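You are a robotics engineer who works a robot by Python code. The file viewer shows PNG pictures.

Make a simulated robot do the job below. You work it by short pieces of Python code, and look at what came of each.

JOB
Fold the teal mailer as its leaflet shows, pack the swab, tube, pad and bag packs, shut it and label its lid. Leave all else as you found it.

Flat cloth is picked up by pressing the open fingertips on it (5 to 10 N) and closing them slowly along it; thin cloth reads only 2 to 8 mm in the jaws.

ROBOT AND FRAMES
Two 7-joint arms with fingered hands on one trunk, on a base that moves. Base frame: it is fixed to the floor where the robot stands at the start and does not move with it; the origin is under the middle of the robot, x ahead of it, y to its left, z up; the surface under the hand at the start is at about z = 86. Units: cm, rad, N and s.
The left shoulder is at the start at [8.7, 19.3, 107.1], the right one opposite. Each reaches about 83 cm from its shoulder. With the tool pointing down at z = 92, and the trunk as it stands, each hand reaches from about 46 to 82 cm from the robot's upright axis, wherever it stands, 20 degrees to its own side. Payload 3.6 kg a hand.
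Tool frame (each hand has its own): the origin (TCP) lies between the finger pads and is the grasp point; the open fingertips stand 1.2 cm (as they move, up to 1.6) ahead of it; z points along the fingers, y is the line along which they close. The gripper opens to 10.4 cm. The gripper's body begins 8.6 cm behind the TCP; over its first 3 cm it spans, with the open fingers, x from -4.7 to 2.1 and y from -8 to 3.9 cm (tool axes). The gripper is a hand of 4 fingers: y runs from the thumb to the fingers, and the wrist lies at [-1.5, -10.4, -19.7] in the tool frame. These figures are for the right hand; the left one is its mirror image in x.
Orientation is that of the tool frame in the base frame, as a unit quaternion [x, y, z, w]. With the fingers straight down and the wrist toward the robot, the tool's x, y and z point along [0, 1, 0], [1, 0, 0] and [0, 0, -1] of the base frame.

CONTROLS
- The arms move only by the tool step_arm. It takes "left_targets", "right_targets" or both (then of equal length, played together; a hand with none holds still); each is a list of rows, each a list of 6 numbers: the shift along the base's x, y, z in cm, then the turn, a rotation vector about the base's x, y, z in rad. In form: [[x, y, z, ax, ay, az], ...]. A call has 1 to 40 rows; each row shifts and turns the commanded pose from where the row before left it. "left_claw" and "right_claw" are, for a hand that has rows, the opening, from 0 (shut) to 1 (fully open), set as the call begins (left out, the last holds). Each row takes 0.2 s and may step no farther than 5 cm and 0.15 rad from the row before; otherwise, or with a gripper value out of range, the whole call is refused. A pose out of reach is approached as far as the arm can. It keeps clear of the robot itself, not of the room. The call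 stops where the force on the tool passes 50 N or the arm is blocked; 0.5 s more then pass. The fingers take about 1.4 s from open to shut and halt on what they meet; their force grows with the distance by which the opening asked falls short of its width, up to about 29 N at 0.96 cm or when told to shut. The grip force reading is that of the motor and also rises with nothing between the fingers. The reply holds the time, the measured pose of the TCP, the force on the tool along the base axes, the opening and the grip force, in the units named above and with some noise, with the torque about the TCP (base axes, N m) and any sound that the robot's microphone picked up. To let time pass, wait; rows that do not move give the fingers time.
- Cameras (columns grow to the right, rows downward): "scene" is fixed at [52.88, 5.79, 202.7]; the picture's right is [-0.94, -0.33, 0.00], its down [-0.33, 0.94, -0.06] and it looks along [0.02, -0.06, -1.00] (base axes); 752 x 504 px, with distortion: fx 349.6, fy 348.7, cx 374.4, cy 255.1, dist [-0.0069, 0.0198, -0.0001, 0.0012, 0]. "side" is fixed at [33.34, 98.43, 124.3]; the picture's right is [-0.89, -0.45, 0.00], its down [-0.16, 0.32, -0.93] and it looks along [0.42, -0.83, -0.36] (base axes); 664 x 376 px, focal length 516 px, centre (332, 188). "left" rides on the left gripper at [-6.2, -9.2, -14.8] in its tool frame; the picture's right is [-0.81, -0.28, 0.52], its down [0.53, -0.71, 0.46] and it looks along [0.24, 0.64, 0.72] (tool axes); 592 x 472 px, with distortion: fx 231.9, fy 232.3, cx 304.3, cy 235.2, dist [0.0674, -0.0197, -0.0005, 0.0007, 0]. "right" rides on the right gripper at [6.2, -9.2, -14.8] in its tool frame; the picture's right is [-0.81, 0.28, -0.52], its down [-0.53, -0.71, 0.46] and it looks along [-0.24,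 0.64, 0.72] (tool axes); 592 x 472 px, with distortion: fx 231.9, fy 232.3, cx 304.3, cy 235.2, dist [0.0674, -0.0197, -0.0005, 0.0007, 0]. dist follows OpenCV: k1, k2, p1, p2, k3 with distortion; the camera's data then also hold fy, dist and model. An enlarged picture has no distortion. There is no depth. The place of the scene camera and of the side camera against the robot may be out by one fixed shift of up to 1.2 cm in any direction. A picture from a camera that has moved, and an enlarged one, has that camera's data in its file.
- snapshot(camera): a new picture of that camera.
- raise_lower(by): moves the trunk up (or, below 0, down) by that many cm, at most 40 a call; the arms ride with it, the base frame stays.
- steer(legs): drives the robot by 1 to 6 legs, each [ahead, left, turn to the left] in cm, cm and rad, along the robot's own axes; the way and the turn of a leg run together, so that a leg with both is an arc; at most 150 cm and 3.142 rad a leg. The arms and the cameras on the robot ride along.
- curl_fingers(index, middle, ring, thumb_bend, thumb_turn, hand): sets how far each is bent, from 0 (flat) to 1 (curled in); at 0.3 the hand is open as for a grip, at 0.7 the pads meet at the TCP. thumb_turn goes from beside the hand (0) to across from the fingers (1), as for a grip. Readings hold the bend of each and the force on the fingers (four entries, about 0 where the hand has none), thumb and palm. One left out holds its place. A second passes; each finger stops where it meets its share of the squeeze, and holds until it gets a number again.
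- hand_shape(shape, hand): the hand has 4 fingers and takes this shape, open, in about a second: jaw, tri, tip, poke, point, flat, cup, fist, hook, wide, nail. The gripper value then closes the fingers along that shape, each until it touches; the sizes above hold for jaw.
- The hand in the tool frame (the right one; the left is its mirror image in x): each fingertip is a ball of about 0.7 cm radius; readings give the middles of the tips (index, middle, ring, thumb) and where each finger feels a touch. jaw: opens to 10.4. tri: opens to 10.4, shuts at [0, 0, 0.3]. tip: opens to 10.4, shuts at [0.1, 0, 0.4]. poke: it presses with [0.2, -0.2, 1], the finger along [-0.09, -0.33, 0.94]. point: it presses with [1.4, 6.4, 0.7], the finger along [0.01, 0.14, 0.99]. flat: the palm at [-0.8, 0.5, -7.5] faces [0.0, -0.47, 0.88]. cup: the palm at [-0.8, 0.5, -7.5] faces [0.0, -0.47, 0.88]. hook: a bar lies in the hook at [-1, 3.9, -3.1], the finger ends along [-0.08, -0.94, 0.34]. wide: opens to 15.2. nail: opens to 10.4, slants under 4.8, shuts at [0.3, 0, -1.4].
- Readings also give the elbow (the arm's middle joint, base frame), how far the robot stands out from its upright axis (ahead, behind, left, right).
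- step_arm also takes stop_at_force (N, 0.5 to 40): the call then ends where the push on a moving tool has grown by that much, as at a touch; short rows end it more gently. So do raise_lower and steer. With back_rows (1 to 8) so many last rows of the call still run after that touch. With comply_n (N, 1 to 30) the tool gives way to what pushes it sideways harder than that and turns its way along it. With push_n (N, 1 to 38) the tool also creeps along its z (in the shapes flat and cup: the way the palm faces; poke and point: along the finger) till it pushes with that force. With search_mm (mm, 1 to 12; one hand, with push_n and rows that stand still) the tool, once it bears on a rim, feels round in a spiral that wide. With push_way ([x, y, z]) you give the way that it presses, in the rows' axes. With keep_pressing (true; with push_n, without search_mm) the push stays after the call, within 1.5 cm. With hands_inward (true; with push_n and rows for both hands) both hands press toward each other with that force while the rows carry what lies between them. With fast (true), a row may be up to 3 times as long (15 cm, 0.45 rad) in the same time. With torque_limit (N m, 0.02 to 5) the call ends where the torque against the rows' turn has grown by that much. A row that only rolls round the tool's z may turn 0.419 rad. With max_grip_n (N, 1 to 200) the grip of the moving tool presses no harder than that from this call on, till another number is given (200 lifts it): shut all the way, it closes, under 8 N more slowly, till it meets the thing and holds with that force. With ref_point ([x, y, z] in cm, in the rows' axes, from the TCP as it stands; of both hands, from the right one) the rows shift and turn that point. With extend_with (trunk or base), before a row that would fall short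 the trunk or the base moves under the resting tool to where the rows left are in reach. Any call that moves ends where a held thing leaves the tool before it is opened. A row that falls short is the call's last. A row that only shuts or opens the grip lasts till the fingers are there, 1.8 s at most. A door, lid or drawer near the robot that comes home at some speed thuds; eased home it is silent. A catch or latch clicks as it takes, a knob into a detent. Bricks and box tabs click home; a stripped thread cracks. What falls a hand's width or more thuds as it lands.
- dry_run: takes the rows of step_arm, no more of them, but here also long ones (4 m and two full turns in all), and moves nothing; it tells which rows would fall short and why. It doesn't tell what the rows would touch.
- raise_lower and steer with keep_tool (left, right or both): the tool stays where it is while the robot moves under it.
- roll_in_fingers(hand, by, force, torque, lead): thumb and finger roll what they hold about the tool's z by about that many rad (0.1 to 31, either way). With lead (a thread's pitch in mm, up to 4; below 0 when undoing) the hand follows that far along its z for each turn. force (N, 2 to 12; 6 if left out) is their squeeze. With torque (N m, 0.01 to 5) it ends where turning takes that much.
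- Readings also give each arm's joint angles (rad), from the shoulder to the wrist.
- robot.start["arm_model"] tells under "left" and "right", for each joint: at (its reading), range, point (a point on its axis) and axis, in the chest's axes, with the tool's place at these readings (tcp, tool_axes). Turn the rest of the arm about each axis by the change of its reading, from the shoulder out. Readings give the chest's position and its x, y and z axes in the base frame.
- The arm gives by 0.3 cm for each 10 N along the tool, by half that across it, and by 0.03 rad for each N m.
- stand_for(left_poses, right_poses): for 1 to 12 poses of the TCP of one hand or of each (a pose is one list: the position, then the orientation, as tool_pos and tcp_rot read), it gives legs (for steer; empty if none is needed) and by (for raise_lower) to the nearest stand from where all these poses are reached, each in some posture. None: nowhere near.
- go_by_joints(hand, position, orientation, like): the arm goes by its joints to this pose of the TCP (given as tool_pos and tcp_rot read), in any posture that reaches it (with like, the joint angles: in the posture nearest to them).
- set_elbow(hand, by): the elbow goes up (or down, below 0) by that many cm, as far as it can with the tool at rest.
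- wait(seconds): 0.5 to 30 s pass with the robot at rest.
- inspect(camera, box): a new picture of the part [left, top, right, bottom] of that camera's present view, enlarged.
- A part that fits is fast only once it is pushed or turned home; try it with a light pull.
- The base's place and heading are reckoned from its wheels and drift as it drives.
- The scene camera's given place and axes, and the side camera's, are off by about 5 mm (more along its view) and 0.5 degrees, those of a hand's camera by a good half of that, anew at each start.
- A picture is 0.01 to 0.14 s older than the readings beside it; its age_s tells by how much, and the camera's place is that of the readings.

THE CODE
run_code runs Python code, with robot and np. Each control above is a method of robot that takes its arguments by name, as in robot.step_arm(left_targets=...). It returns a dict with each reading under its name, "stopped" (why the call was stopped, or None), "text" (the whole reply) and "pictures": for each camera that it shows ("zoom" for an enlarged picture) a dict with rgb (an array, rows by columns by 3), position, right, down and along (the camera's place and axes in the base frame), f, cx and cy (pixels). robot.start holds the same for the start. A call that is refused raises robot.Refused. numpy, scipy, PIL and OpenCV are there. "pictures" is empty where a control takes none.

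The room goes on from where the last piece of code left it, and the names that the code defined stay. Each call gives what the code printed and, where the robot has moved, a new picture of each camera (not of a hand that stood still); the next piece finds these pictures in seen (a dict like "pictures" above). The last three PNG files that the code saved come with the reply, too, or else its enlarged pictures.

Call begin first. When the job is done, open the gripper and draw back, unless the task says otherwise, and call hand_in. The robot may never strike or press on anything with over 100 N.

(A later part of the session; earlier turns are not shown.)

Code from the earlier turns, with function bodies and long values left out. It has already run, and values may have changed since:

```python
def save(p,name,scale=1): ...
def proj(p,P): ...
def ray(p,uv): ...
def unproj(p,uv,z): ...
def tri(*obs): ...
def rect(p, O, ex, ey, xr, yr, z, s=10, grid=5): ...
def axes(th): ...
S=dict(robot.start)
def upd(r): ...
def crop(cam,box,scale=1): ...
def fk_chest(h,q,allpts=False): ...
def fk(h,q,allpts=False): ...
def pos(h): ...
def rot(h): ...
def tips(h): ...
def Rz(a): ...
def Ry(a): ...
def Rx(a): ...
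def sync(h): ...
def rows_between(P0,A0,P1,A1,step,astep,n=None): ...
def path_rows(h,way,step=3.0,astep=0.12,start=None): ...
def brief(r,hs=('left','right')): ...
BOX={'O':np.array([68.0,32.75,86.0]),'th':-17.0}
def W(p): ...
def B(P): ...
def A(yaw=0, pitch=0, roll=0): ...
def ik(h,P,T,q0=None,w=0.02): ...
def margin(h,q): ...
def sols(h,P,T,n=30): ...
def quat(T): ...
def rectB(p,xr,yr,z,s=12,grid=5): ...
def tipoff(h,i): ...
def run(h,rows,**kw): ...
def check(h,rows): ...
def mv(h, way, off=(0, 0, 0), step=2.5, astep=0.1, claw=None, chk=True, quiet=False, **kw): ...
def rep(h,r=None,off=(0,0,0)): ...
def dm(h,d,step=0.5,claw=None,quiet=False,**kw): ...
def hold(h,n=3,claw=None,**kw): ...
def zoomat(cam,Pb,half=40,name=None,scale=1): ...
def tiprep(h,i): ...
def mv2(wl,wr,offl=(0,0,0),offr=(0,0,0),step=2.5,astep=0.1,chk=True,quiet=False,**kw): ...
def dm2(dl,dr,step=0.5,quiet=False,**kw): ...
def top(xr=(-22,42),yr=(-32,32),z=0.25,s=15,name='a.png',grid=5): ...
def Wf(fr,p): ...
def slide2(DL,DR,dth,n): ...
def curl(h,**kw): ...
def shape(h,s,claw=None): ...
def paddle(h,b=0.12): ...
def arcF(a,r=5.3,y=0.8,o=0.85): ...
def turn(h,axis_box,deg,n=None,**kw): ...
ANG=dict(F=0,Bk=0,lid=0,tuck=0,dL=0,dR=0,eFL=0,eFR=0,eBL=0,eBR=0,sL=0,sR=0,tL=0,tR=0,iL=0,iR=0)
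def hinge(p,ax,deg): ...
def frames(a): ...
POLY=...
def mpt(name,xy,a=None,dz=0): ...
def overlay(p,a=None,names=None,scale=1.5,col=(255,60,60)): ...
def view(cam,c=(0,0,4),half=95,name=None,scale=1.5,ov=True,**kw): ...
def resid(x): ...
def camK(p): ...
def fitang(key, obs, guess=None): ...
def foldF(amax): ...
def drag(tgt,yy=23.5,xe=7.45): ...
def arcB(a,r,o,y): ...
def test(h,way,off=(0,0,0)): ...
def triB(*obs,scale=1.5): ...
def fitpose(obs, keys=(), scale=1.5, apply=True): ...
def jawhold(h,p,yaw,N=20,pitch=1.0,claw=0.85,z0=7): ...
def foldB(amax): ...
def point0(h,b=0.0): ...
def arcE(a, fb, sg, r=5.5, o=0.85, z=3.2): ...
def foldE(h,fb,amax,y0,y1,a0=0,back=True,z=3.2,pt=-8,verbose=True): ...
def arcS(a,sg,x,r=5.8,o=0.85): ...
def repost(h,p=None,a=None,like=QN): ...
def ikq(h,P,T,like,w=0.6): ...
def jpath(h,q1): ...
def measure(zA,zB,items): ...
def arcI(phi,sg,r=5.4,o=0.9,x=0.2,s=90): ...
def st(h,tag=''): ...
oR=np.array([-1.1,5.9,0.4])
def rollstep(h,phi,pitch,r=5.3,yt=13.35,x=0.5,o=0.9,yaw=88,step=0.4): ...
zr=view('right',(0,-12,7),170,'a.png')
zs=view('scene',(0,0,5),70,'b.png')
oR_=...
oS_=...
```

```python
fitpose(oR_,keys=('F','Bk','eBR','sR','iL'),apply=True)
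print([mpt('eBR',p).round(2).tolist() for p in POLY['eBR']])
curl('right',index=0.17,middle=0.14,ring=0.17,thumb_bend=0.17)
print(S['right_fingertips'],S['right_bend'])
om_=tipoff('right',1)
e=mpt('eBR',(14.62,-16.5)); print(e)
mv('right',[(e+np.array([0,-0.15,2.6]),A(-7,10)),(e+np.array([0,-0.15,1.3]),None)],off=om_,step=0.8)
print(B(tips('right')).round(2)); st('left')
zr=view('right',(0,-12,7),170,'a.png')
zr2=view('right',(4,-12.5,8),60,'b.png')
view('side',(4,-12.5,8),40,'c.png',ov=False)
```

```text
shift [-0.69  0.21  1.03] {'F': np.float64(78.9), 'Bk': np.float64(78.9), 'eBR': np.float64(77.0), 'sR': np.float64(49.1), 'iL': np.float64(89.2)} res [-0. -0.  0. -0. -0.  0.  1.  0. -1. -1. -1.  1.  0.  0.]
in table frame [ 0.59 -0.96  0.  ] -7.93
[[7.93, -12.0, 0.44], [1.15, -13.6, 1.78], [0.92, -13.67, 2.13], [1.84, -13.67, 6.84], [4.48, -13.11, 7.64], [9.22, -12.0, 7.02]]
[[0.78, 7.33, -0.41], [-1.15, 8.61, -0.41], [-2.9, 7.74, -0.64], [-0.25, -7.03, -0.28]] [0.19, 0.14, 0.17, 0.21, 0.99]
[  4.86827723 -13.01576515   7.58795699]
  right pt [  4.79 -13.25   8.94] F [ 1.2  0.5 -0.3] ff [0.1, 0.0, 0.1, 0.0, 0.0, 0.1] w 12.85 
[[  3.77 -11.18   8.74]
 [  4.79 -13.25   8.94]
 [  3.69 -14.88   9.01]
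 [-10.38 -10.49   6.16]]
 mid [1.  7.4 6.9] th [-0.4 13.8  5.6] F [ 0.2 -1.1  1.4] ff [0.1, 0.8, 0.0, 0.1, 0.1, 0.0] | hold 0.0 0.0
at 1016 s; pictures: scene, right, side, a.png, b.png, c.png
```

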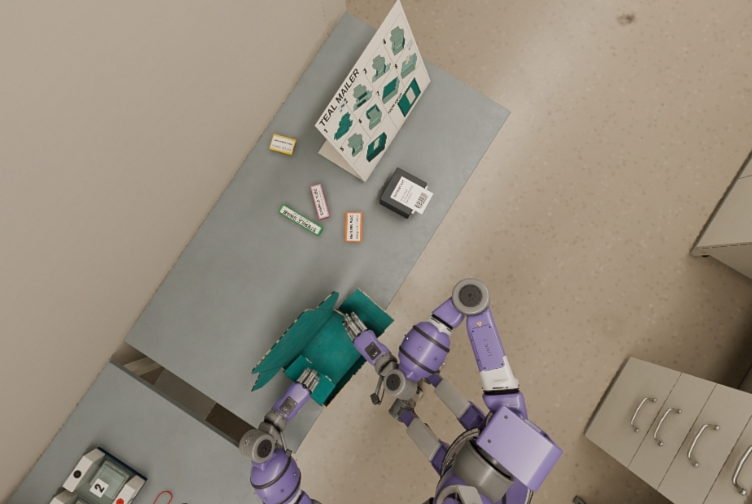

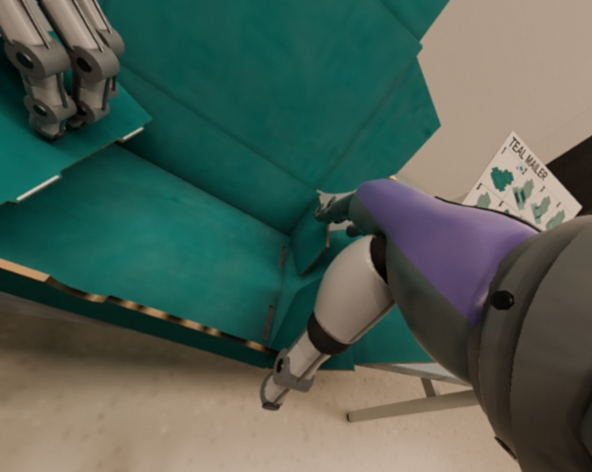

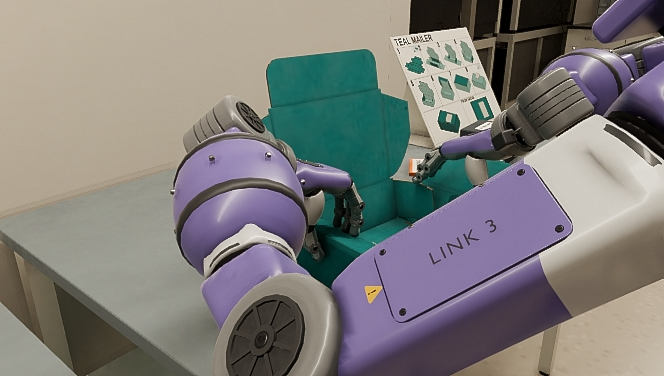

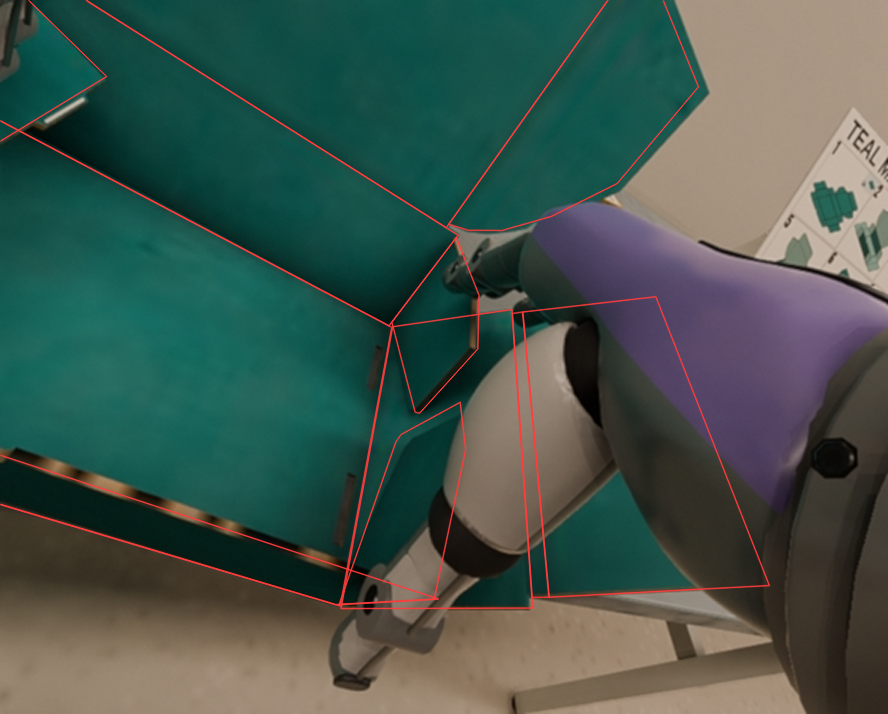

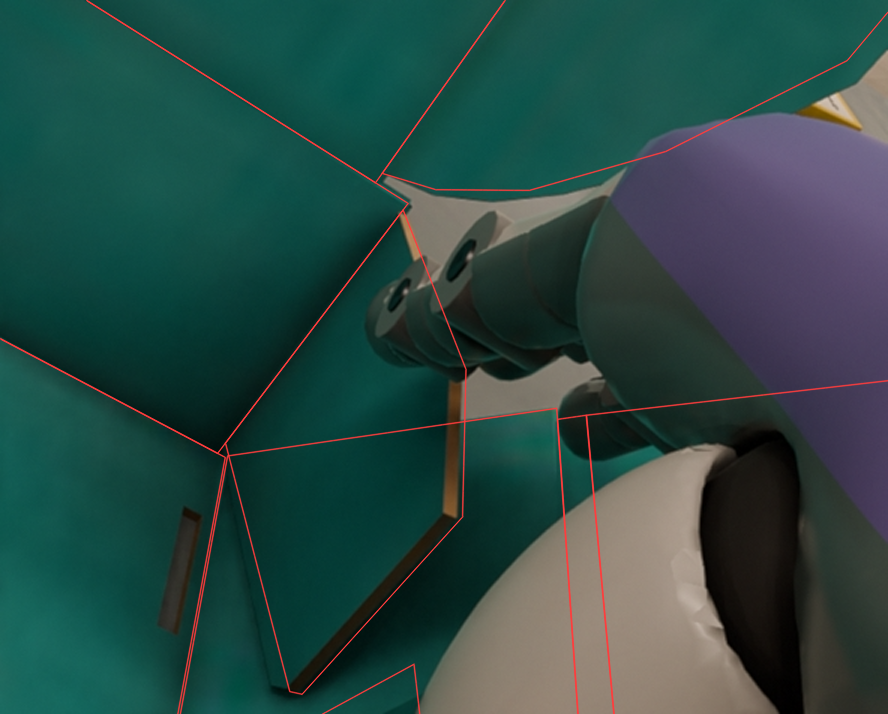

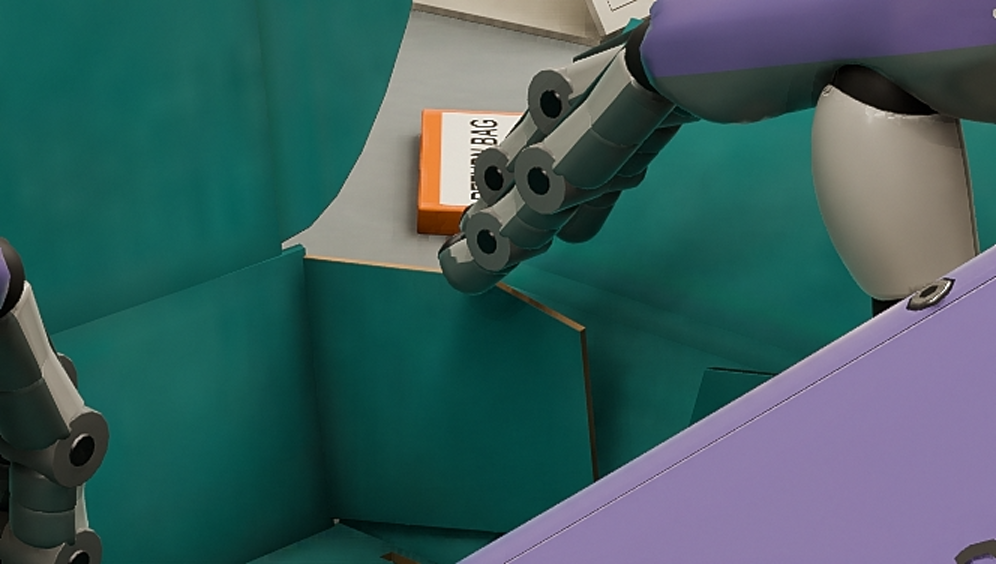

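```python
dm('right',(0,0.15,0),quiet=True)
for i in range(5):
    dm('right',(0,0,-0.2),step=0.2,quiet=True); st('right')
    if S['right_finger forces'][1]>0.5: break
for i in range(3):
    dm('right',(-0.2,0.14,-0.2),step=0.2,quiet=True); st('right')
print(S.get('right_touch'))
zr2=view('right',(4,-12.5,6),80,'b.png')
view('side',(4,-12.5,8),40,'c.png',ov=False)
```

```text
mid [  4.8 -13.1   8.6] th [-10.4 -10.3   5.9] F [ 0.3 -0.8  0.5] ff [0.0, 0.1, 0.0, 0.0, 0.0, 0.0] | hold 0.9 0.1
 mid [  4.8 -13.1   8.4] th [-10.4 -10.3   5.7] F [ 0.4 -0.8  0.1] ff [0.0, 0.0, 0.0, 0.1, 0.3, 0.0] | hold 1.1 0.2
 mid [  4.9 -13.    8.4] th [-10.2 -10.3   5.7] F [-0.3  0.5  0.6] ff [0.0, 0.2, 0.0, 0.1, 0.5, 0.0] | hold 0.8 0.1
 mid [  4.8 -13.    8.2] th [ -9.3 -10.7   5.2] F [-0.5 -0.7  1. ] ff [0.1, 0.2, 0.1, 0.1, 1.1, 0.0] | hold 0.6 0.2
 mid [  4.9 -13.1   8. ] th [ -9.3 -10.8   5. ] F [-1.9  0.5  2.4] ff [0.0, 1.2, 0.0, 0.1, 1.0, 0.0] | hold 1.0 0.3
 mid [  4.5 -13.    7.5] th [ -9.1 -10.7   4.7] F [0.2 0.3 0.2] ff [0.1, 0.0, 0.0, 0.0, 0.1, 0.0] | hold 0.8 0.5
 mid [  4.4 -12.9   7.5] th [ -9.2 -10.6   4.6] F [-0.4  0.   1.4] ff [0.0, 0.5, 0.0, 0.0, 0.0, 0.0] | hold 0.5 0.5
 mid [  4.2 -12.8   7.4] th [ -9.5 -10.5   4.5] F [-0.  -0.4 -0.3] ff [0.1, 0.2, 0.0, 0.0, 0.0, 0.0] | hold 0.9 0.9
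[None, [-0.54, 8.45, -0.13], None, None]
at 1022 s; pictures: scene, right, side, b.png, c.png
```

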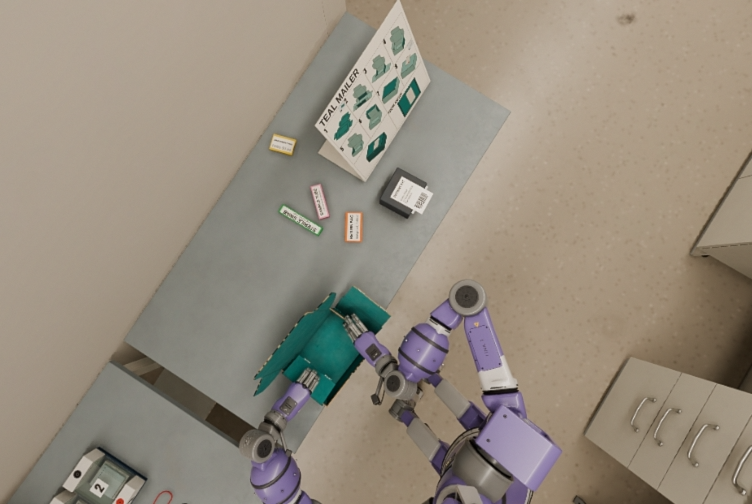

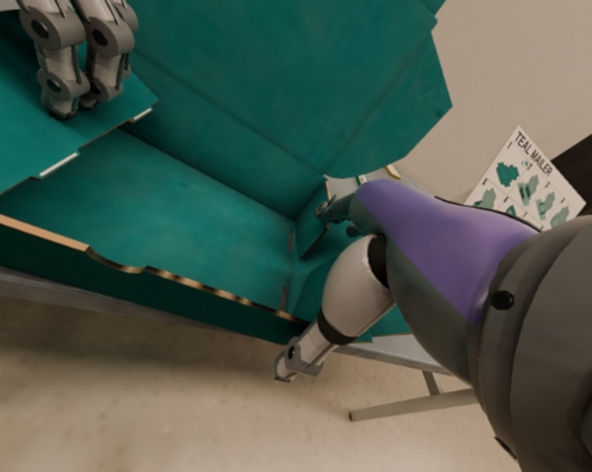

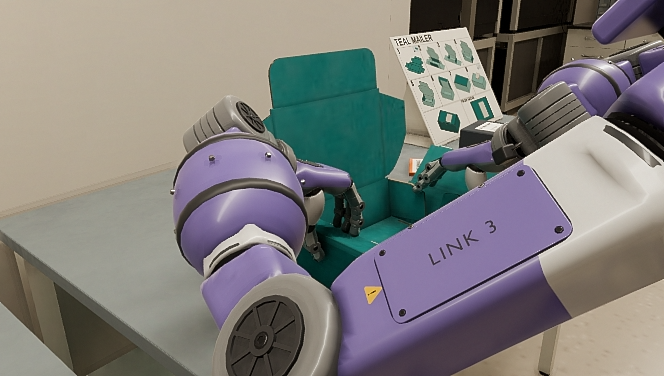

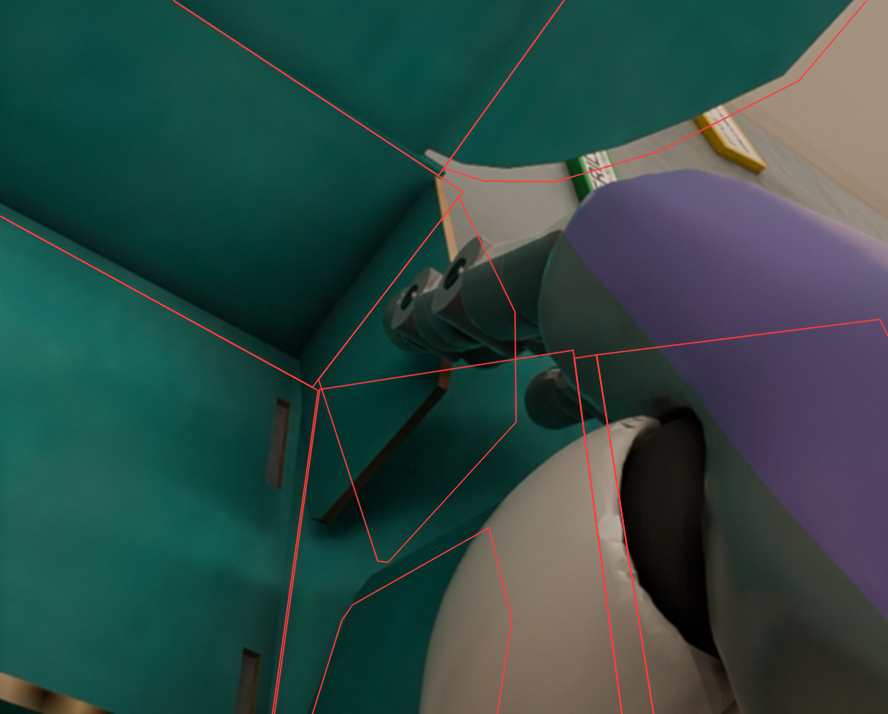

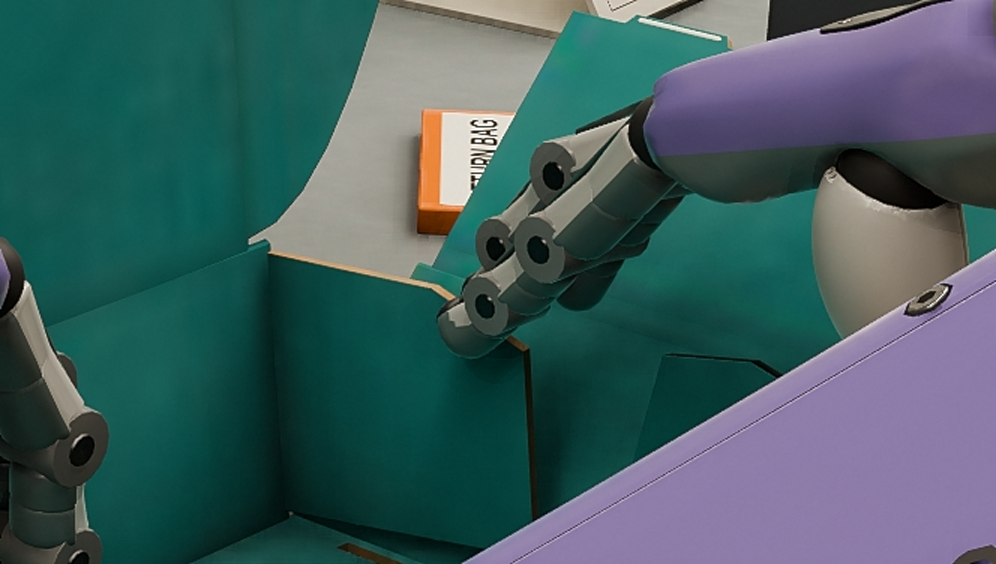

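```python
dm('right',(-0.8,-0.2,0.3),step=0.4,quiet=True); dm('right',(0,0,6),step=1.0)
hold('right',2,claw=0.7)
mv('right',[((-2,-10,20),A(10,15)),((0,-7,30),A(12,30))],step=2.5)
st('left')
zr=view('right',(0,2,7),230,'a.png')
zl=view('left',(-3,12,5),150,'b.png')
zs=view('scene',(0,0,5),70,'c.png')
```

```text
right pt [ -4.74 -10.76  11.54] F [ 0.5 -0.5  0.6] ff [0.0, 0.1, 0.0, 0.0, 0.0, 0.0] w 11.7 
  right pt [ 0.1  -7.21 30.2 ] F [ 0.5 -0.  -0.3] ff [0.1, 0.1, 0.0, 0.0, 0.0, 0.1] w 7.62 
 mid [1.1 7.4 7. ] th [-0.4 13.6  5.6] F [ 0.2 -0.2  0.5] ff [0.3, 0.9, 0.1, 0.1, 0.5, 0.0] | hold 0.1 0.0
at 1029 s; pictures: scene, right, side, a.png, b.png, c.png
```

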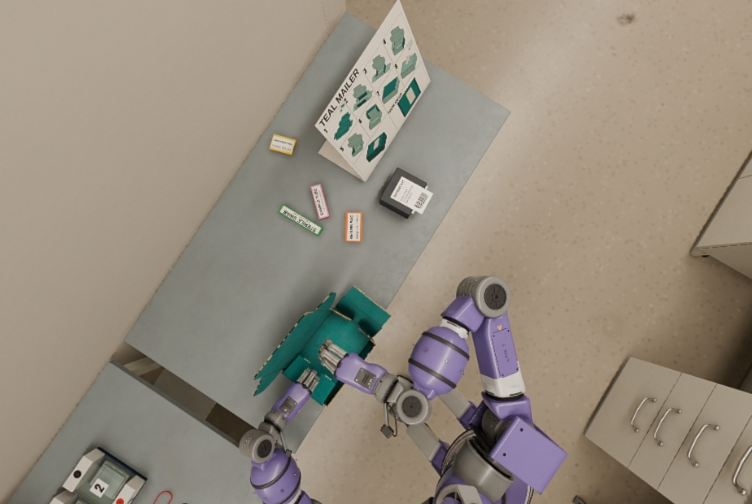

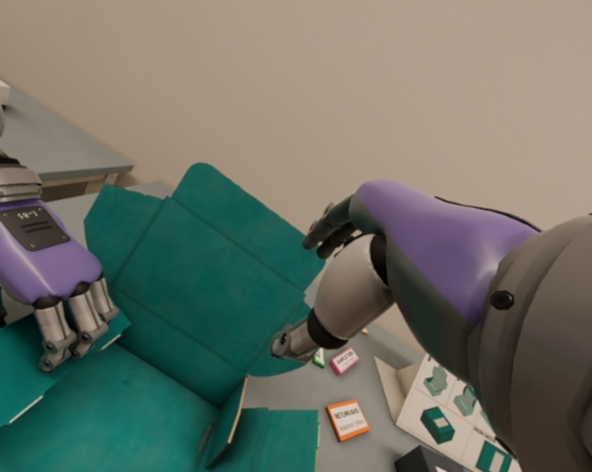

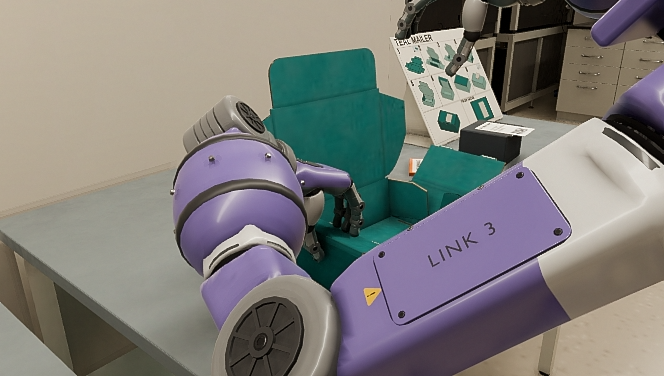

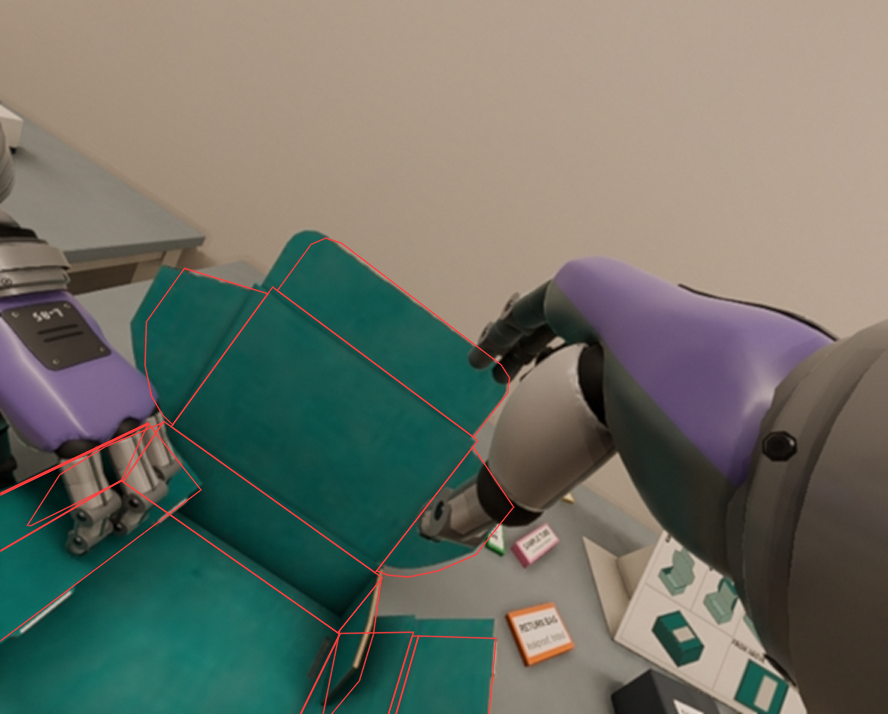

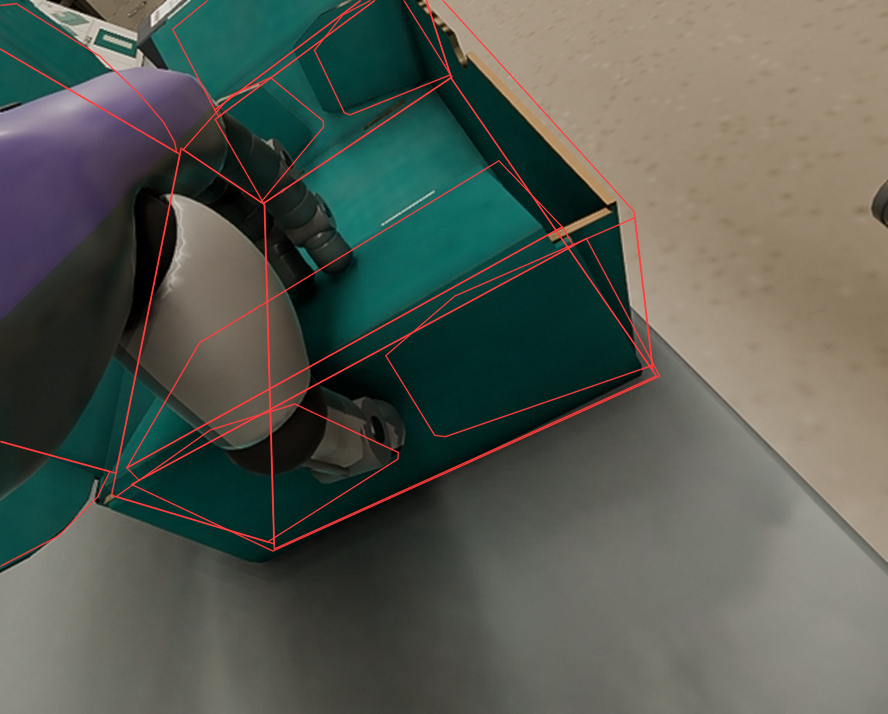

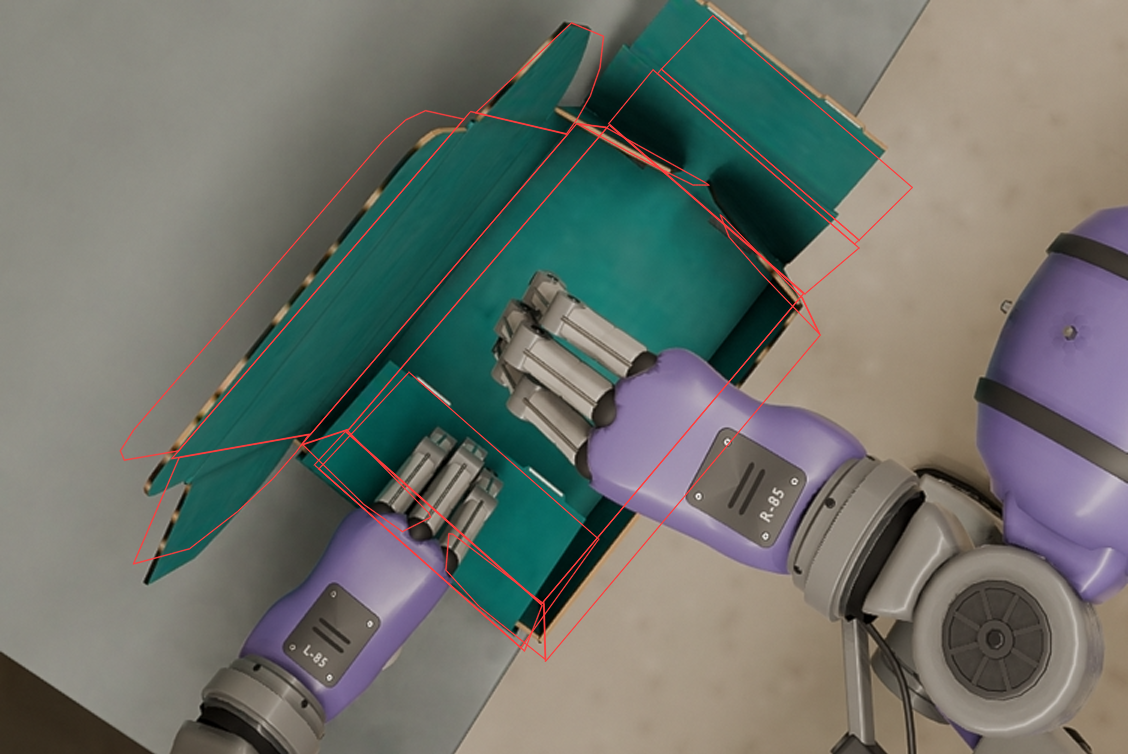

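```python
oS_=[(zs,'sR',(7.95,-19.6),(624,45)),(zs,'sR',(-7.95,-19.6),(838,212)),(zs,'iR',(-7.3,-27.27),(884,150)),(zs,'Bk',(15.07,-12),(557,110)),(zs,'Bk',(15.07,12),(299,445)),(zs,'F',(-15.12,-12),(801,305)),(zs,'F',(-15.12,12),(541,641)),(zs,'sL',(-7.95,19.6),(517,625)),(zs,'iL',(7.3,27.27),(391,362)),(zs,'iL',(-7.3,27.27),(585,524))]
fitpose(oS_,keys=('F','Bk','sR','sL','iL'),apply=False)
view('left',(8.3,12.2,7.5),30,'a.png',ov=False)
view('scene',(8,11,7),22,'b.png',ov=False)
view('right',(6,-12,5),60,'c.png',ov=False)
```

```text
shift [ 1.48 -0.27  2.48] {'F': np.float64(78.2), 'Bk': np.float64(85.1), 'sR': np.float64(48.8), 'sL': np.float64(91.0), 'iL': np.float64(106.2)} res [-1.  0. -1.  2.  2. -1.  2.  1. -2. -1.  1. -1.  0. -0.  3.  4. -1.  1.
 -2. -5.]
at 1029 s; pictures: a.png, b.png, c.png
```

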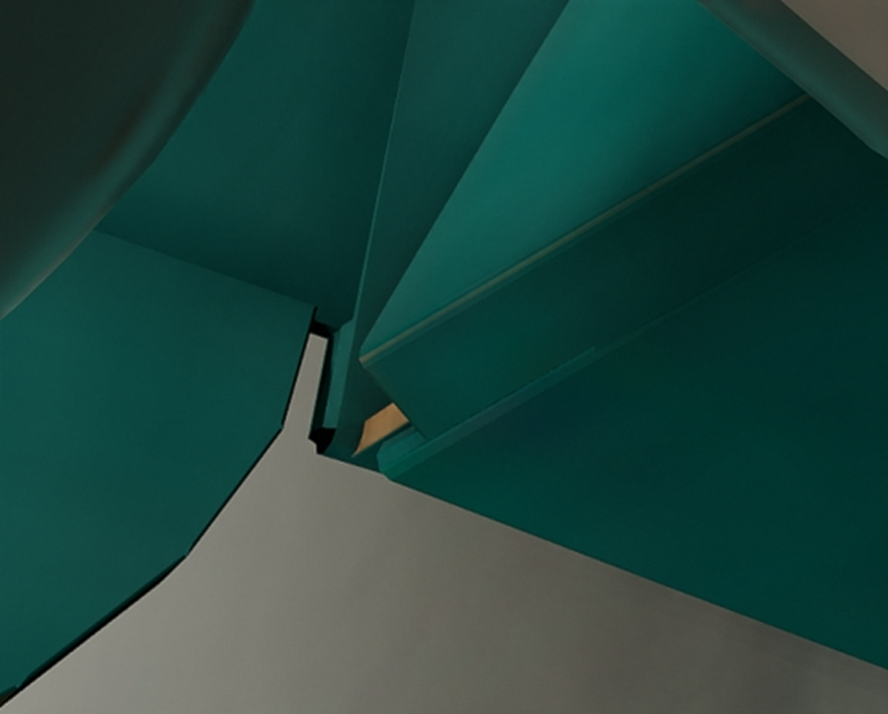

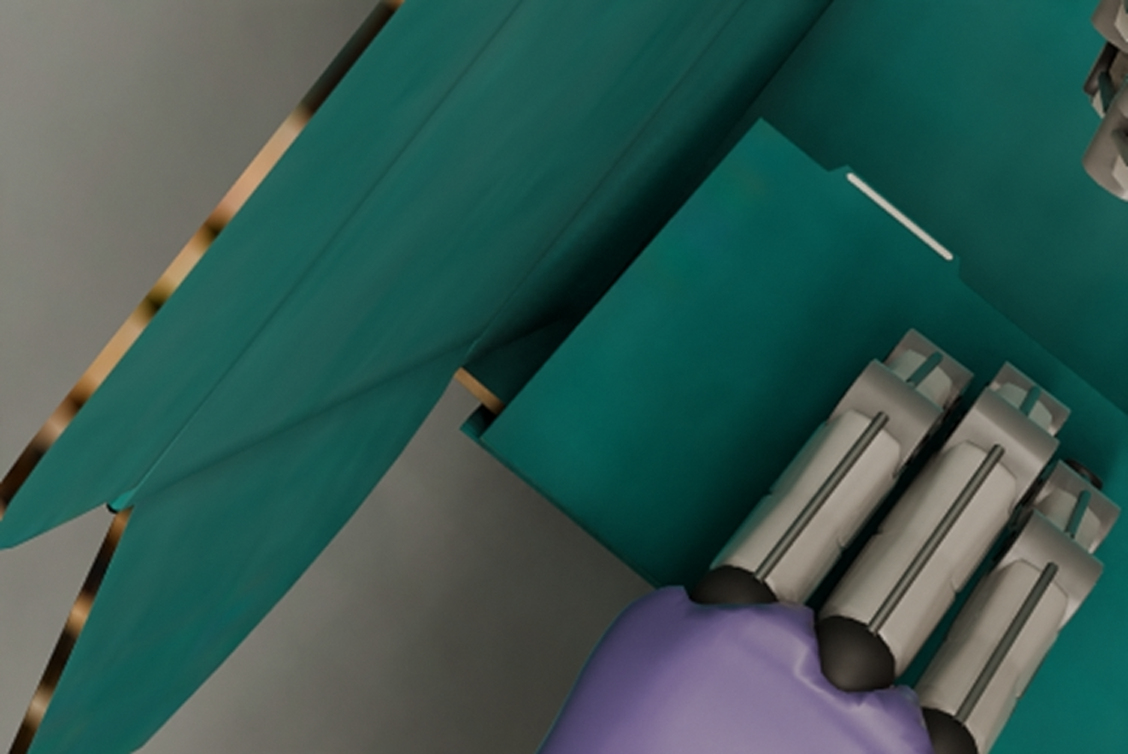

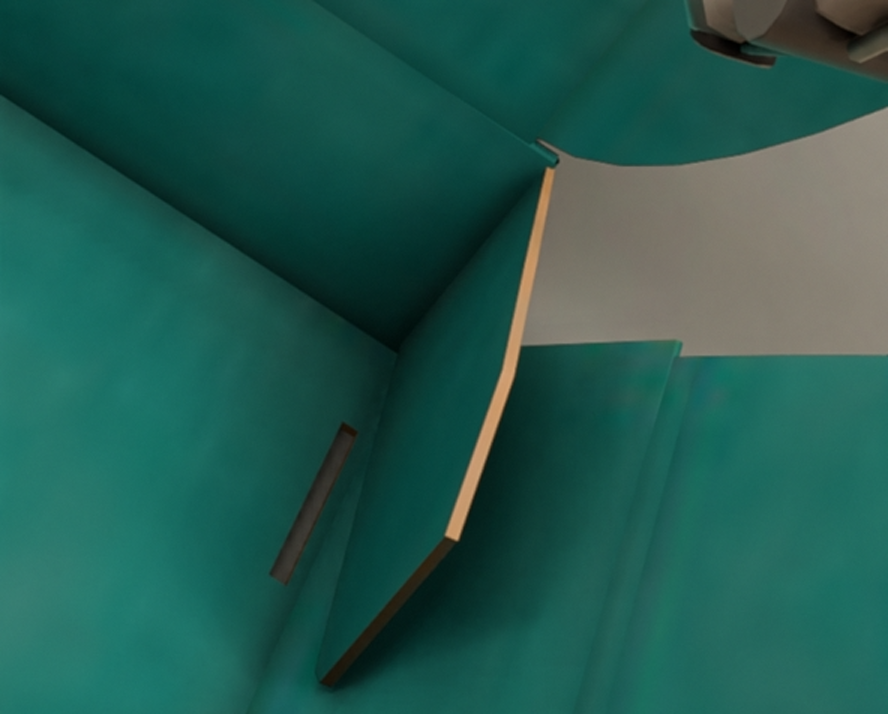

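```python
def shiftbox(dx,dy,dth=0):
    BOX['O']=BOX['O']+Rz(BOX['th'])@np.array([dx,dy,0]); BOX['th']=BOX['th']+dth
shiftbox(0.56,0.19,2.84); ANG.update(F=78.2,Bk=85,lid=-2,eBR=84)
print(mpt('tuck',(37.17,0)))
o7=tipoff('right',1); print(o7)
mv('right',[((8,-5,34),A(10,25)),((14.0,-5,33),None),((14.0,-5,27.2),None)],off=o7,step=1.5)
for i in range(7):
    dm('right',(-0.9,0,0),step=0.45,quiet=True); st('right')
    if sum(S['right_finger forces'][:3])>1.2: break
view('left',(8.3,12.2,7.5),30,'a.png',ov=False)
zs=view('scene',(0,0,5),70,'c.png')
```

```text
[11.19083384  0.         29.22787178]
[-1.08  4.28  0.43]
  right pt [13.88 -4.74 27.2 ] F [-0.2 -0.9  0.2] ff [0.2, 0.0, 0.0, 0.0, 0.0, 0.0] w 7.64 
 mid [13.  -4.9 27.3] th [ 4.9 -5.2 23.6] F [0.7 0.5 0.9] ff [0.3, 0.0, 0.0, 0.1, 0.1, 0.1] | hold 0.7 0.1
 mid [12.1 -4.8 27.2] th [ 4.1 -5.1 23.4] F [-0.3  0.5  0.6] ff [0.3, 0.0, 0.0, 0.1, 0.1, 0.0] | hold 0.6 0.1
 mid [11.5 -4.8 27.2] th [ 3.4 -5.2 23.4] F [0.  0.2 0.8] ff [0.4, 0.1, 0.0, 0.1, 0.0, 0.2] | hold 1.2 0.1
 mid [10.4 -4.9 27.2] th [ 2.3 -5.3 23.5] F [ 0.4 -0.3  0. ] ff [0.4, 0.1, 0.0, 0.0, 0.0, 0.0] | hold 0.8 0.1
 mid [ 9.6 -4.8 27.2] th [ 1.6 -5.2 23.5] F [-0.3  0.7  0. ] ff [0.4, 0.0, 0.1, 0.1, 0.0, 0.0] | hold 0.7 0.0
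 mid [ 8.7 -4.8 27.2] th [ 0.6 -5.2 23.5] F [0.5 0.4 1. ] ff [0.4, 0.0, 0.0, 0.0, 0.0, 0.0] | hold 0.8 0.1
 mid [ 7.9 -4.9 27.3] th [-0.2 -5.2 23.6] F [ 0.6 -0.6  0.1] ff [0.7, 0.0, 0.0, 0.0, 0.1, 0.0] | hold 0.7 0.1
at 1040 s; pictures: scene, right, side, a.png, c.png
```

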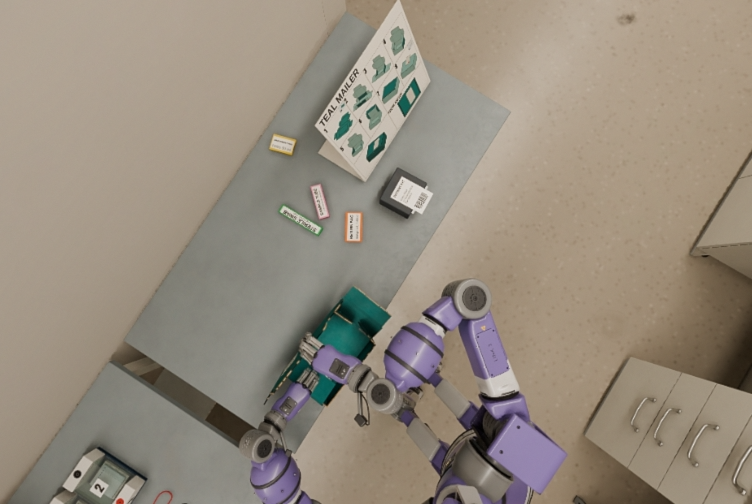

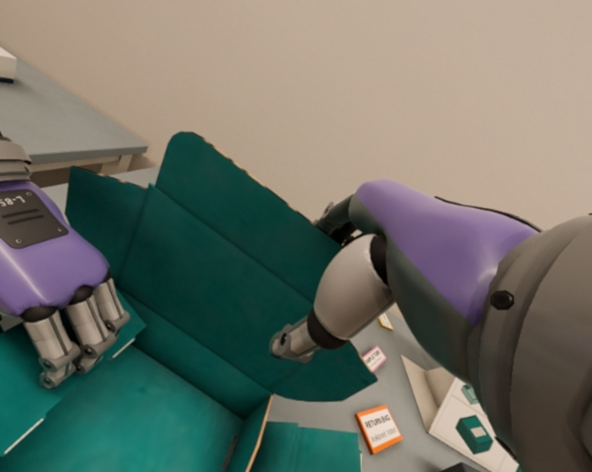

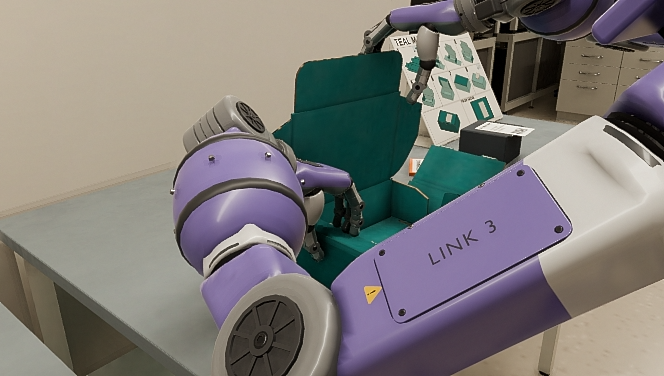

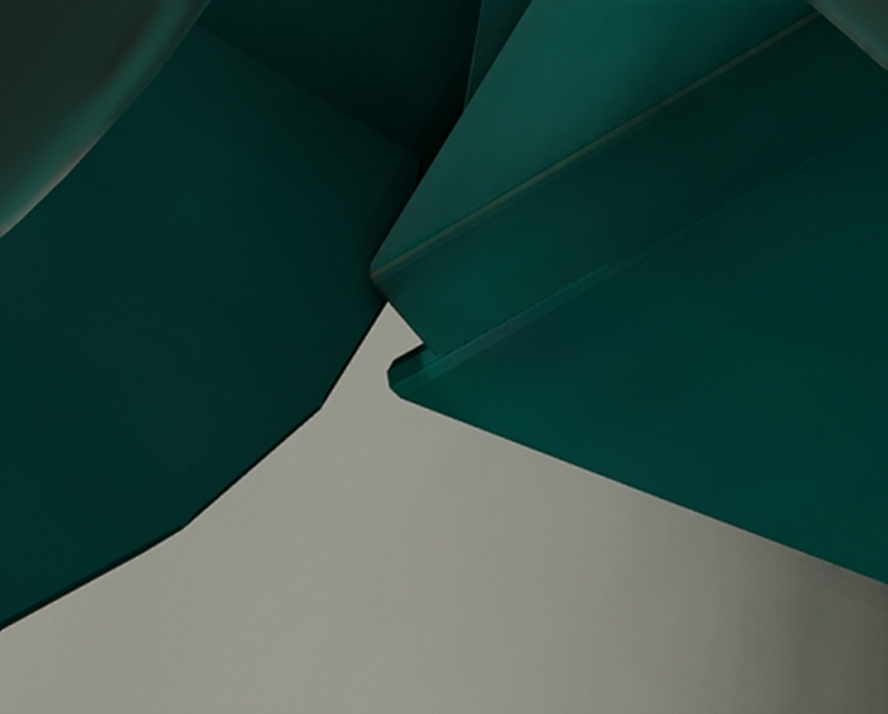

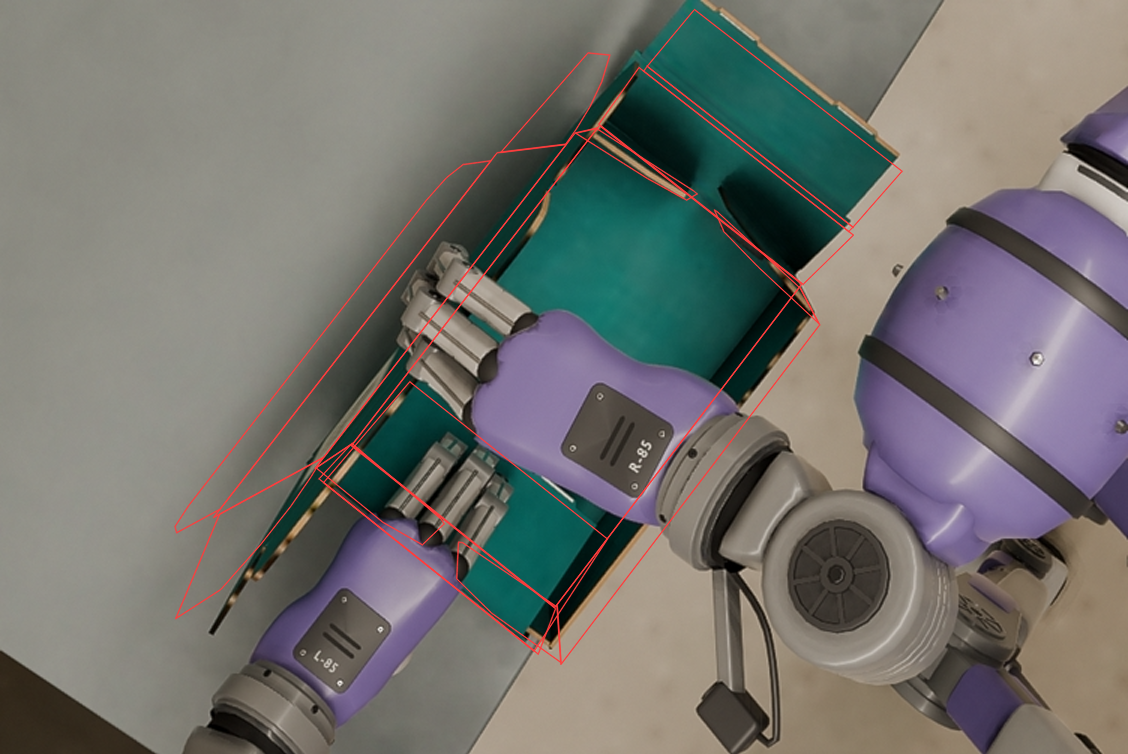

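```python
for i in range(2):
    upd(robot.wait(seconds=15)); print(S['right_finger forces'])
for i in range(4):
    dm('right',(1.3,0,0),step=0.3,quiet=True); st('right')
view('left',(8.3,12.2,7.5),30,'a.png',ov=False)
upd(robot.wait(seconds=15))
view('left',(8.3,12.2,7.5),30,'b.png',ov=False)
zs=view('scene',(0,0,5),70,'c.png')
```

```text
[0.5, 0.1, 0.0, 0.0, 0.0, 0.1]
[0.3, 0.0, 0.1, 0.0, 0.0, 0.0]
 mid [ 9.  -5.  27.2] th [ 1.  -5.3 23.5] F [-0.1 -0.  -0.5] ff [0.1, 0.1, 0.1, 0.0, 0.1, 0.0] | hold 0.6 0.5
 mid [10.4 -4.7 27.3] th [ 2.3 -5.  23.5] F [-0.7 -0.5  0.2] ff [0.0, 0.0, 0.1, 0.2, 0.0, 0.1] | hold 0.5 0.6
 mid [11.7 -4.9 27.1] th [ 3.7 -5.3 23.4] F [-0.1  0.7  0. ] ff [0.0, 0.0, 0.0, 0.1, 0.0, 0.1] | hold 1.0 0.3
 mid [13.1 -4.9 27.2] th [ 5.1 -5.2 23.5] F [0.8 0.6 0.3] ff [0.0, 0.1, 0.0, 0.0, 0.0, 0.0] | hold 0.6 0.2
at 1090 s; pictures: scene, right, side, a.png, b.png, c.png
```

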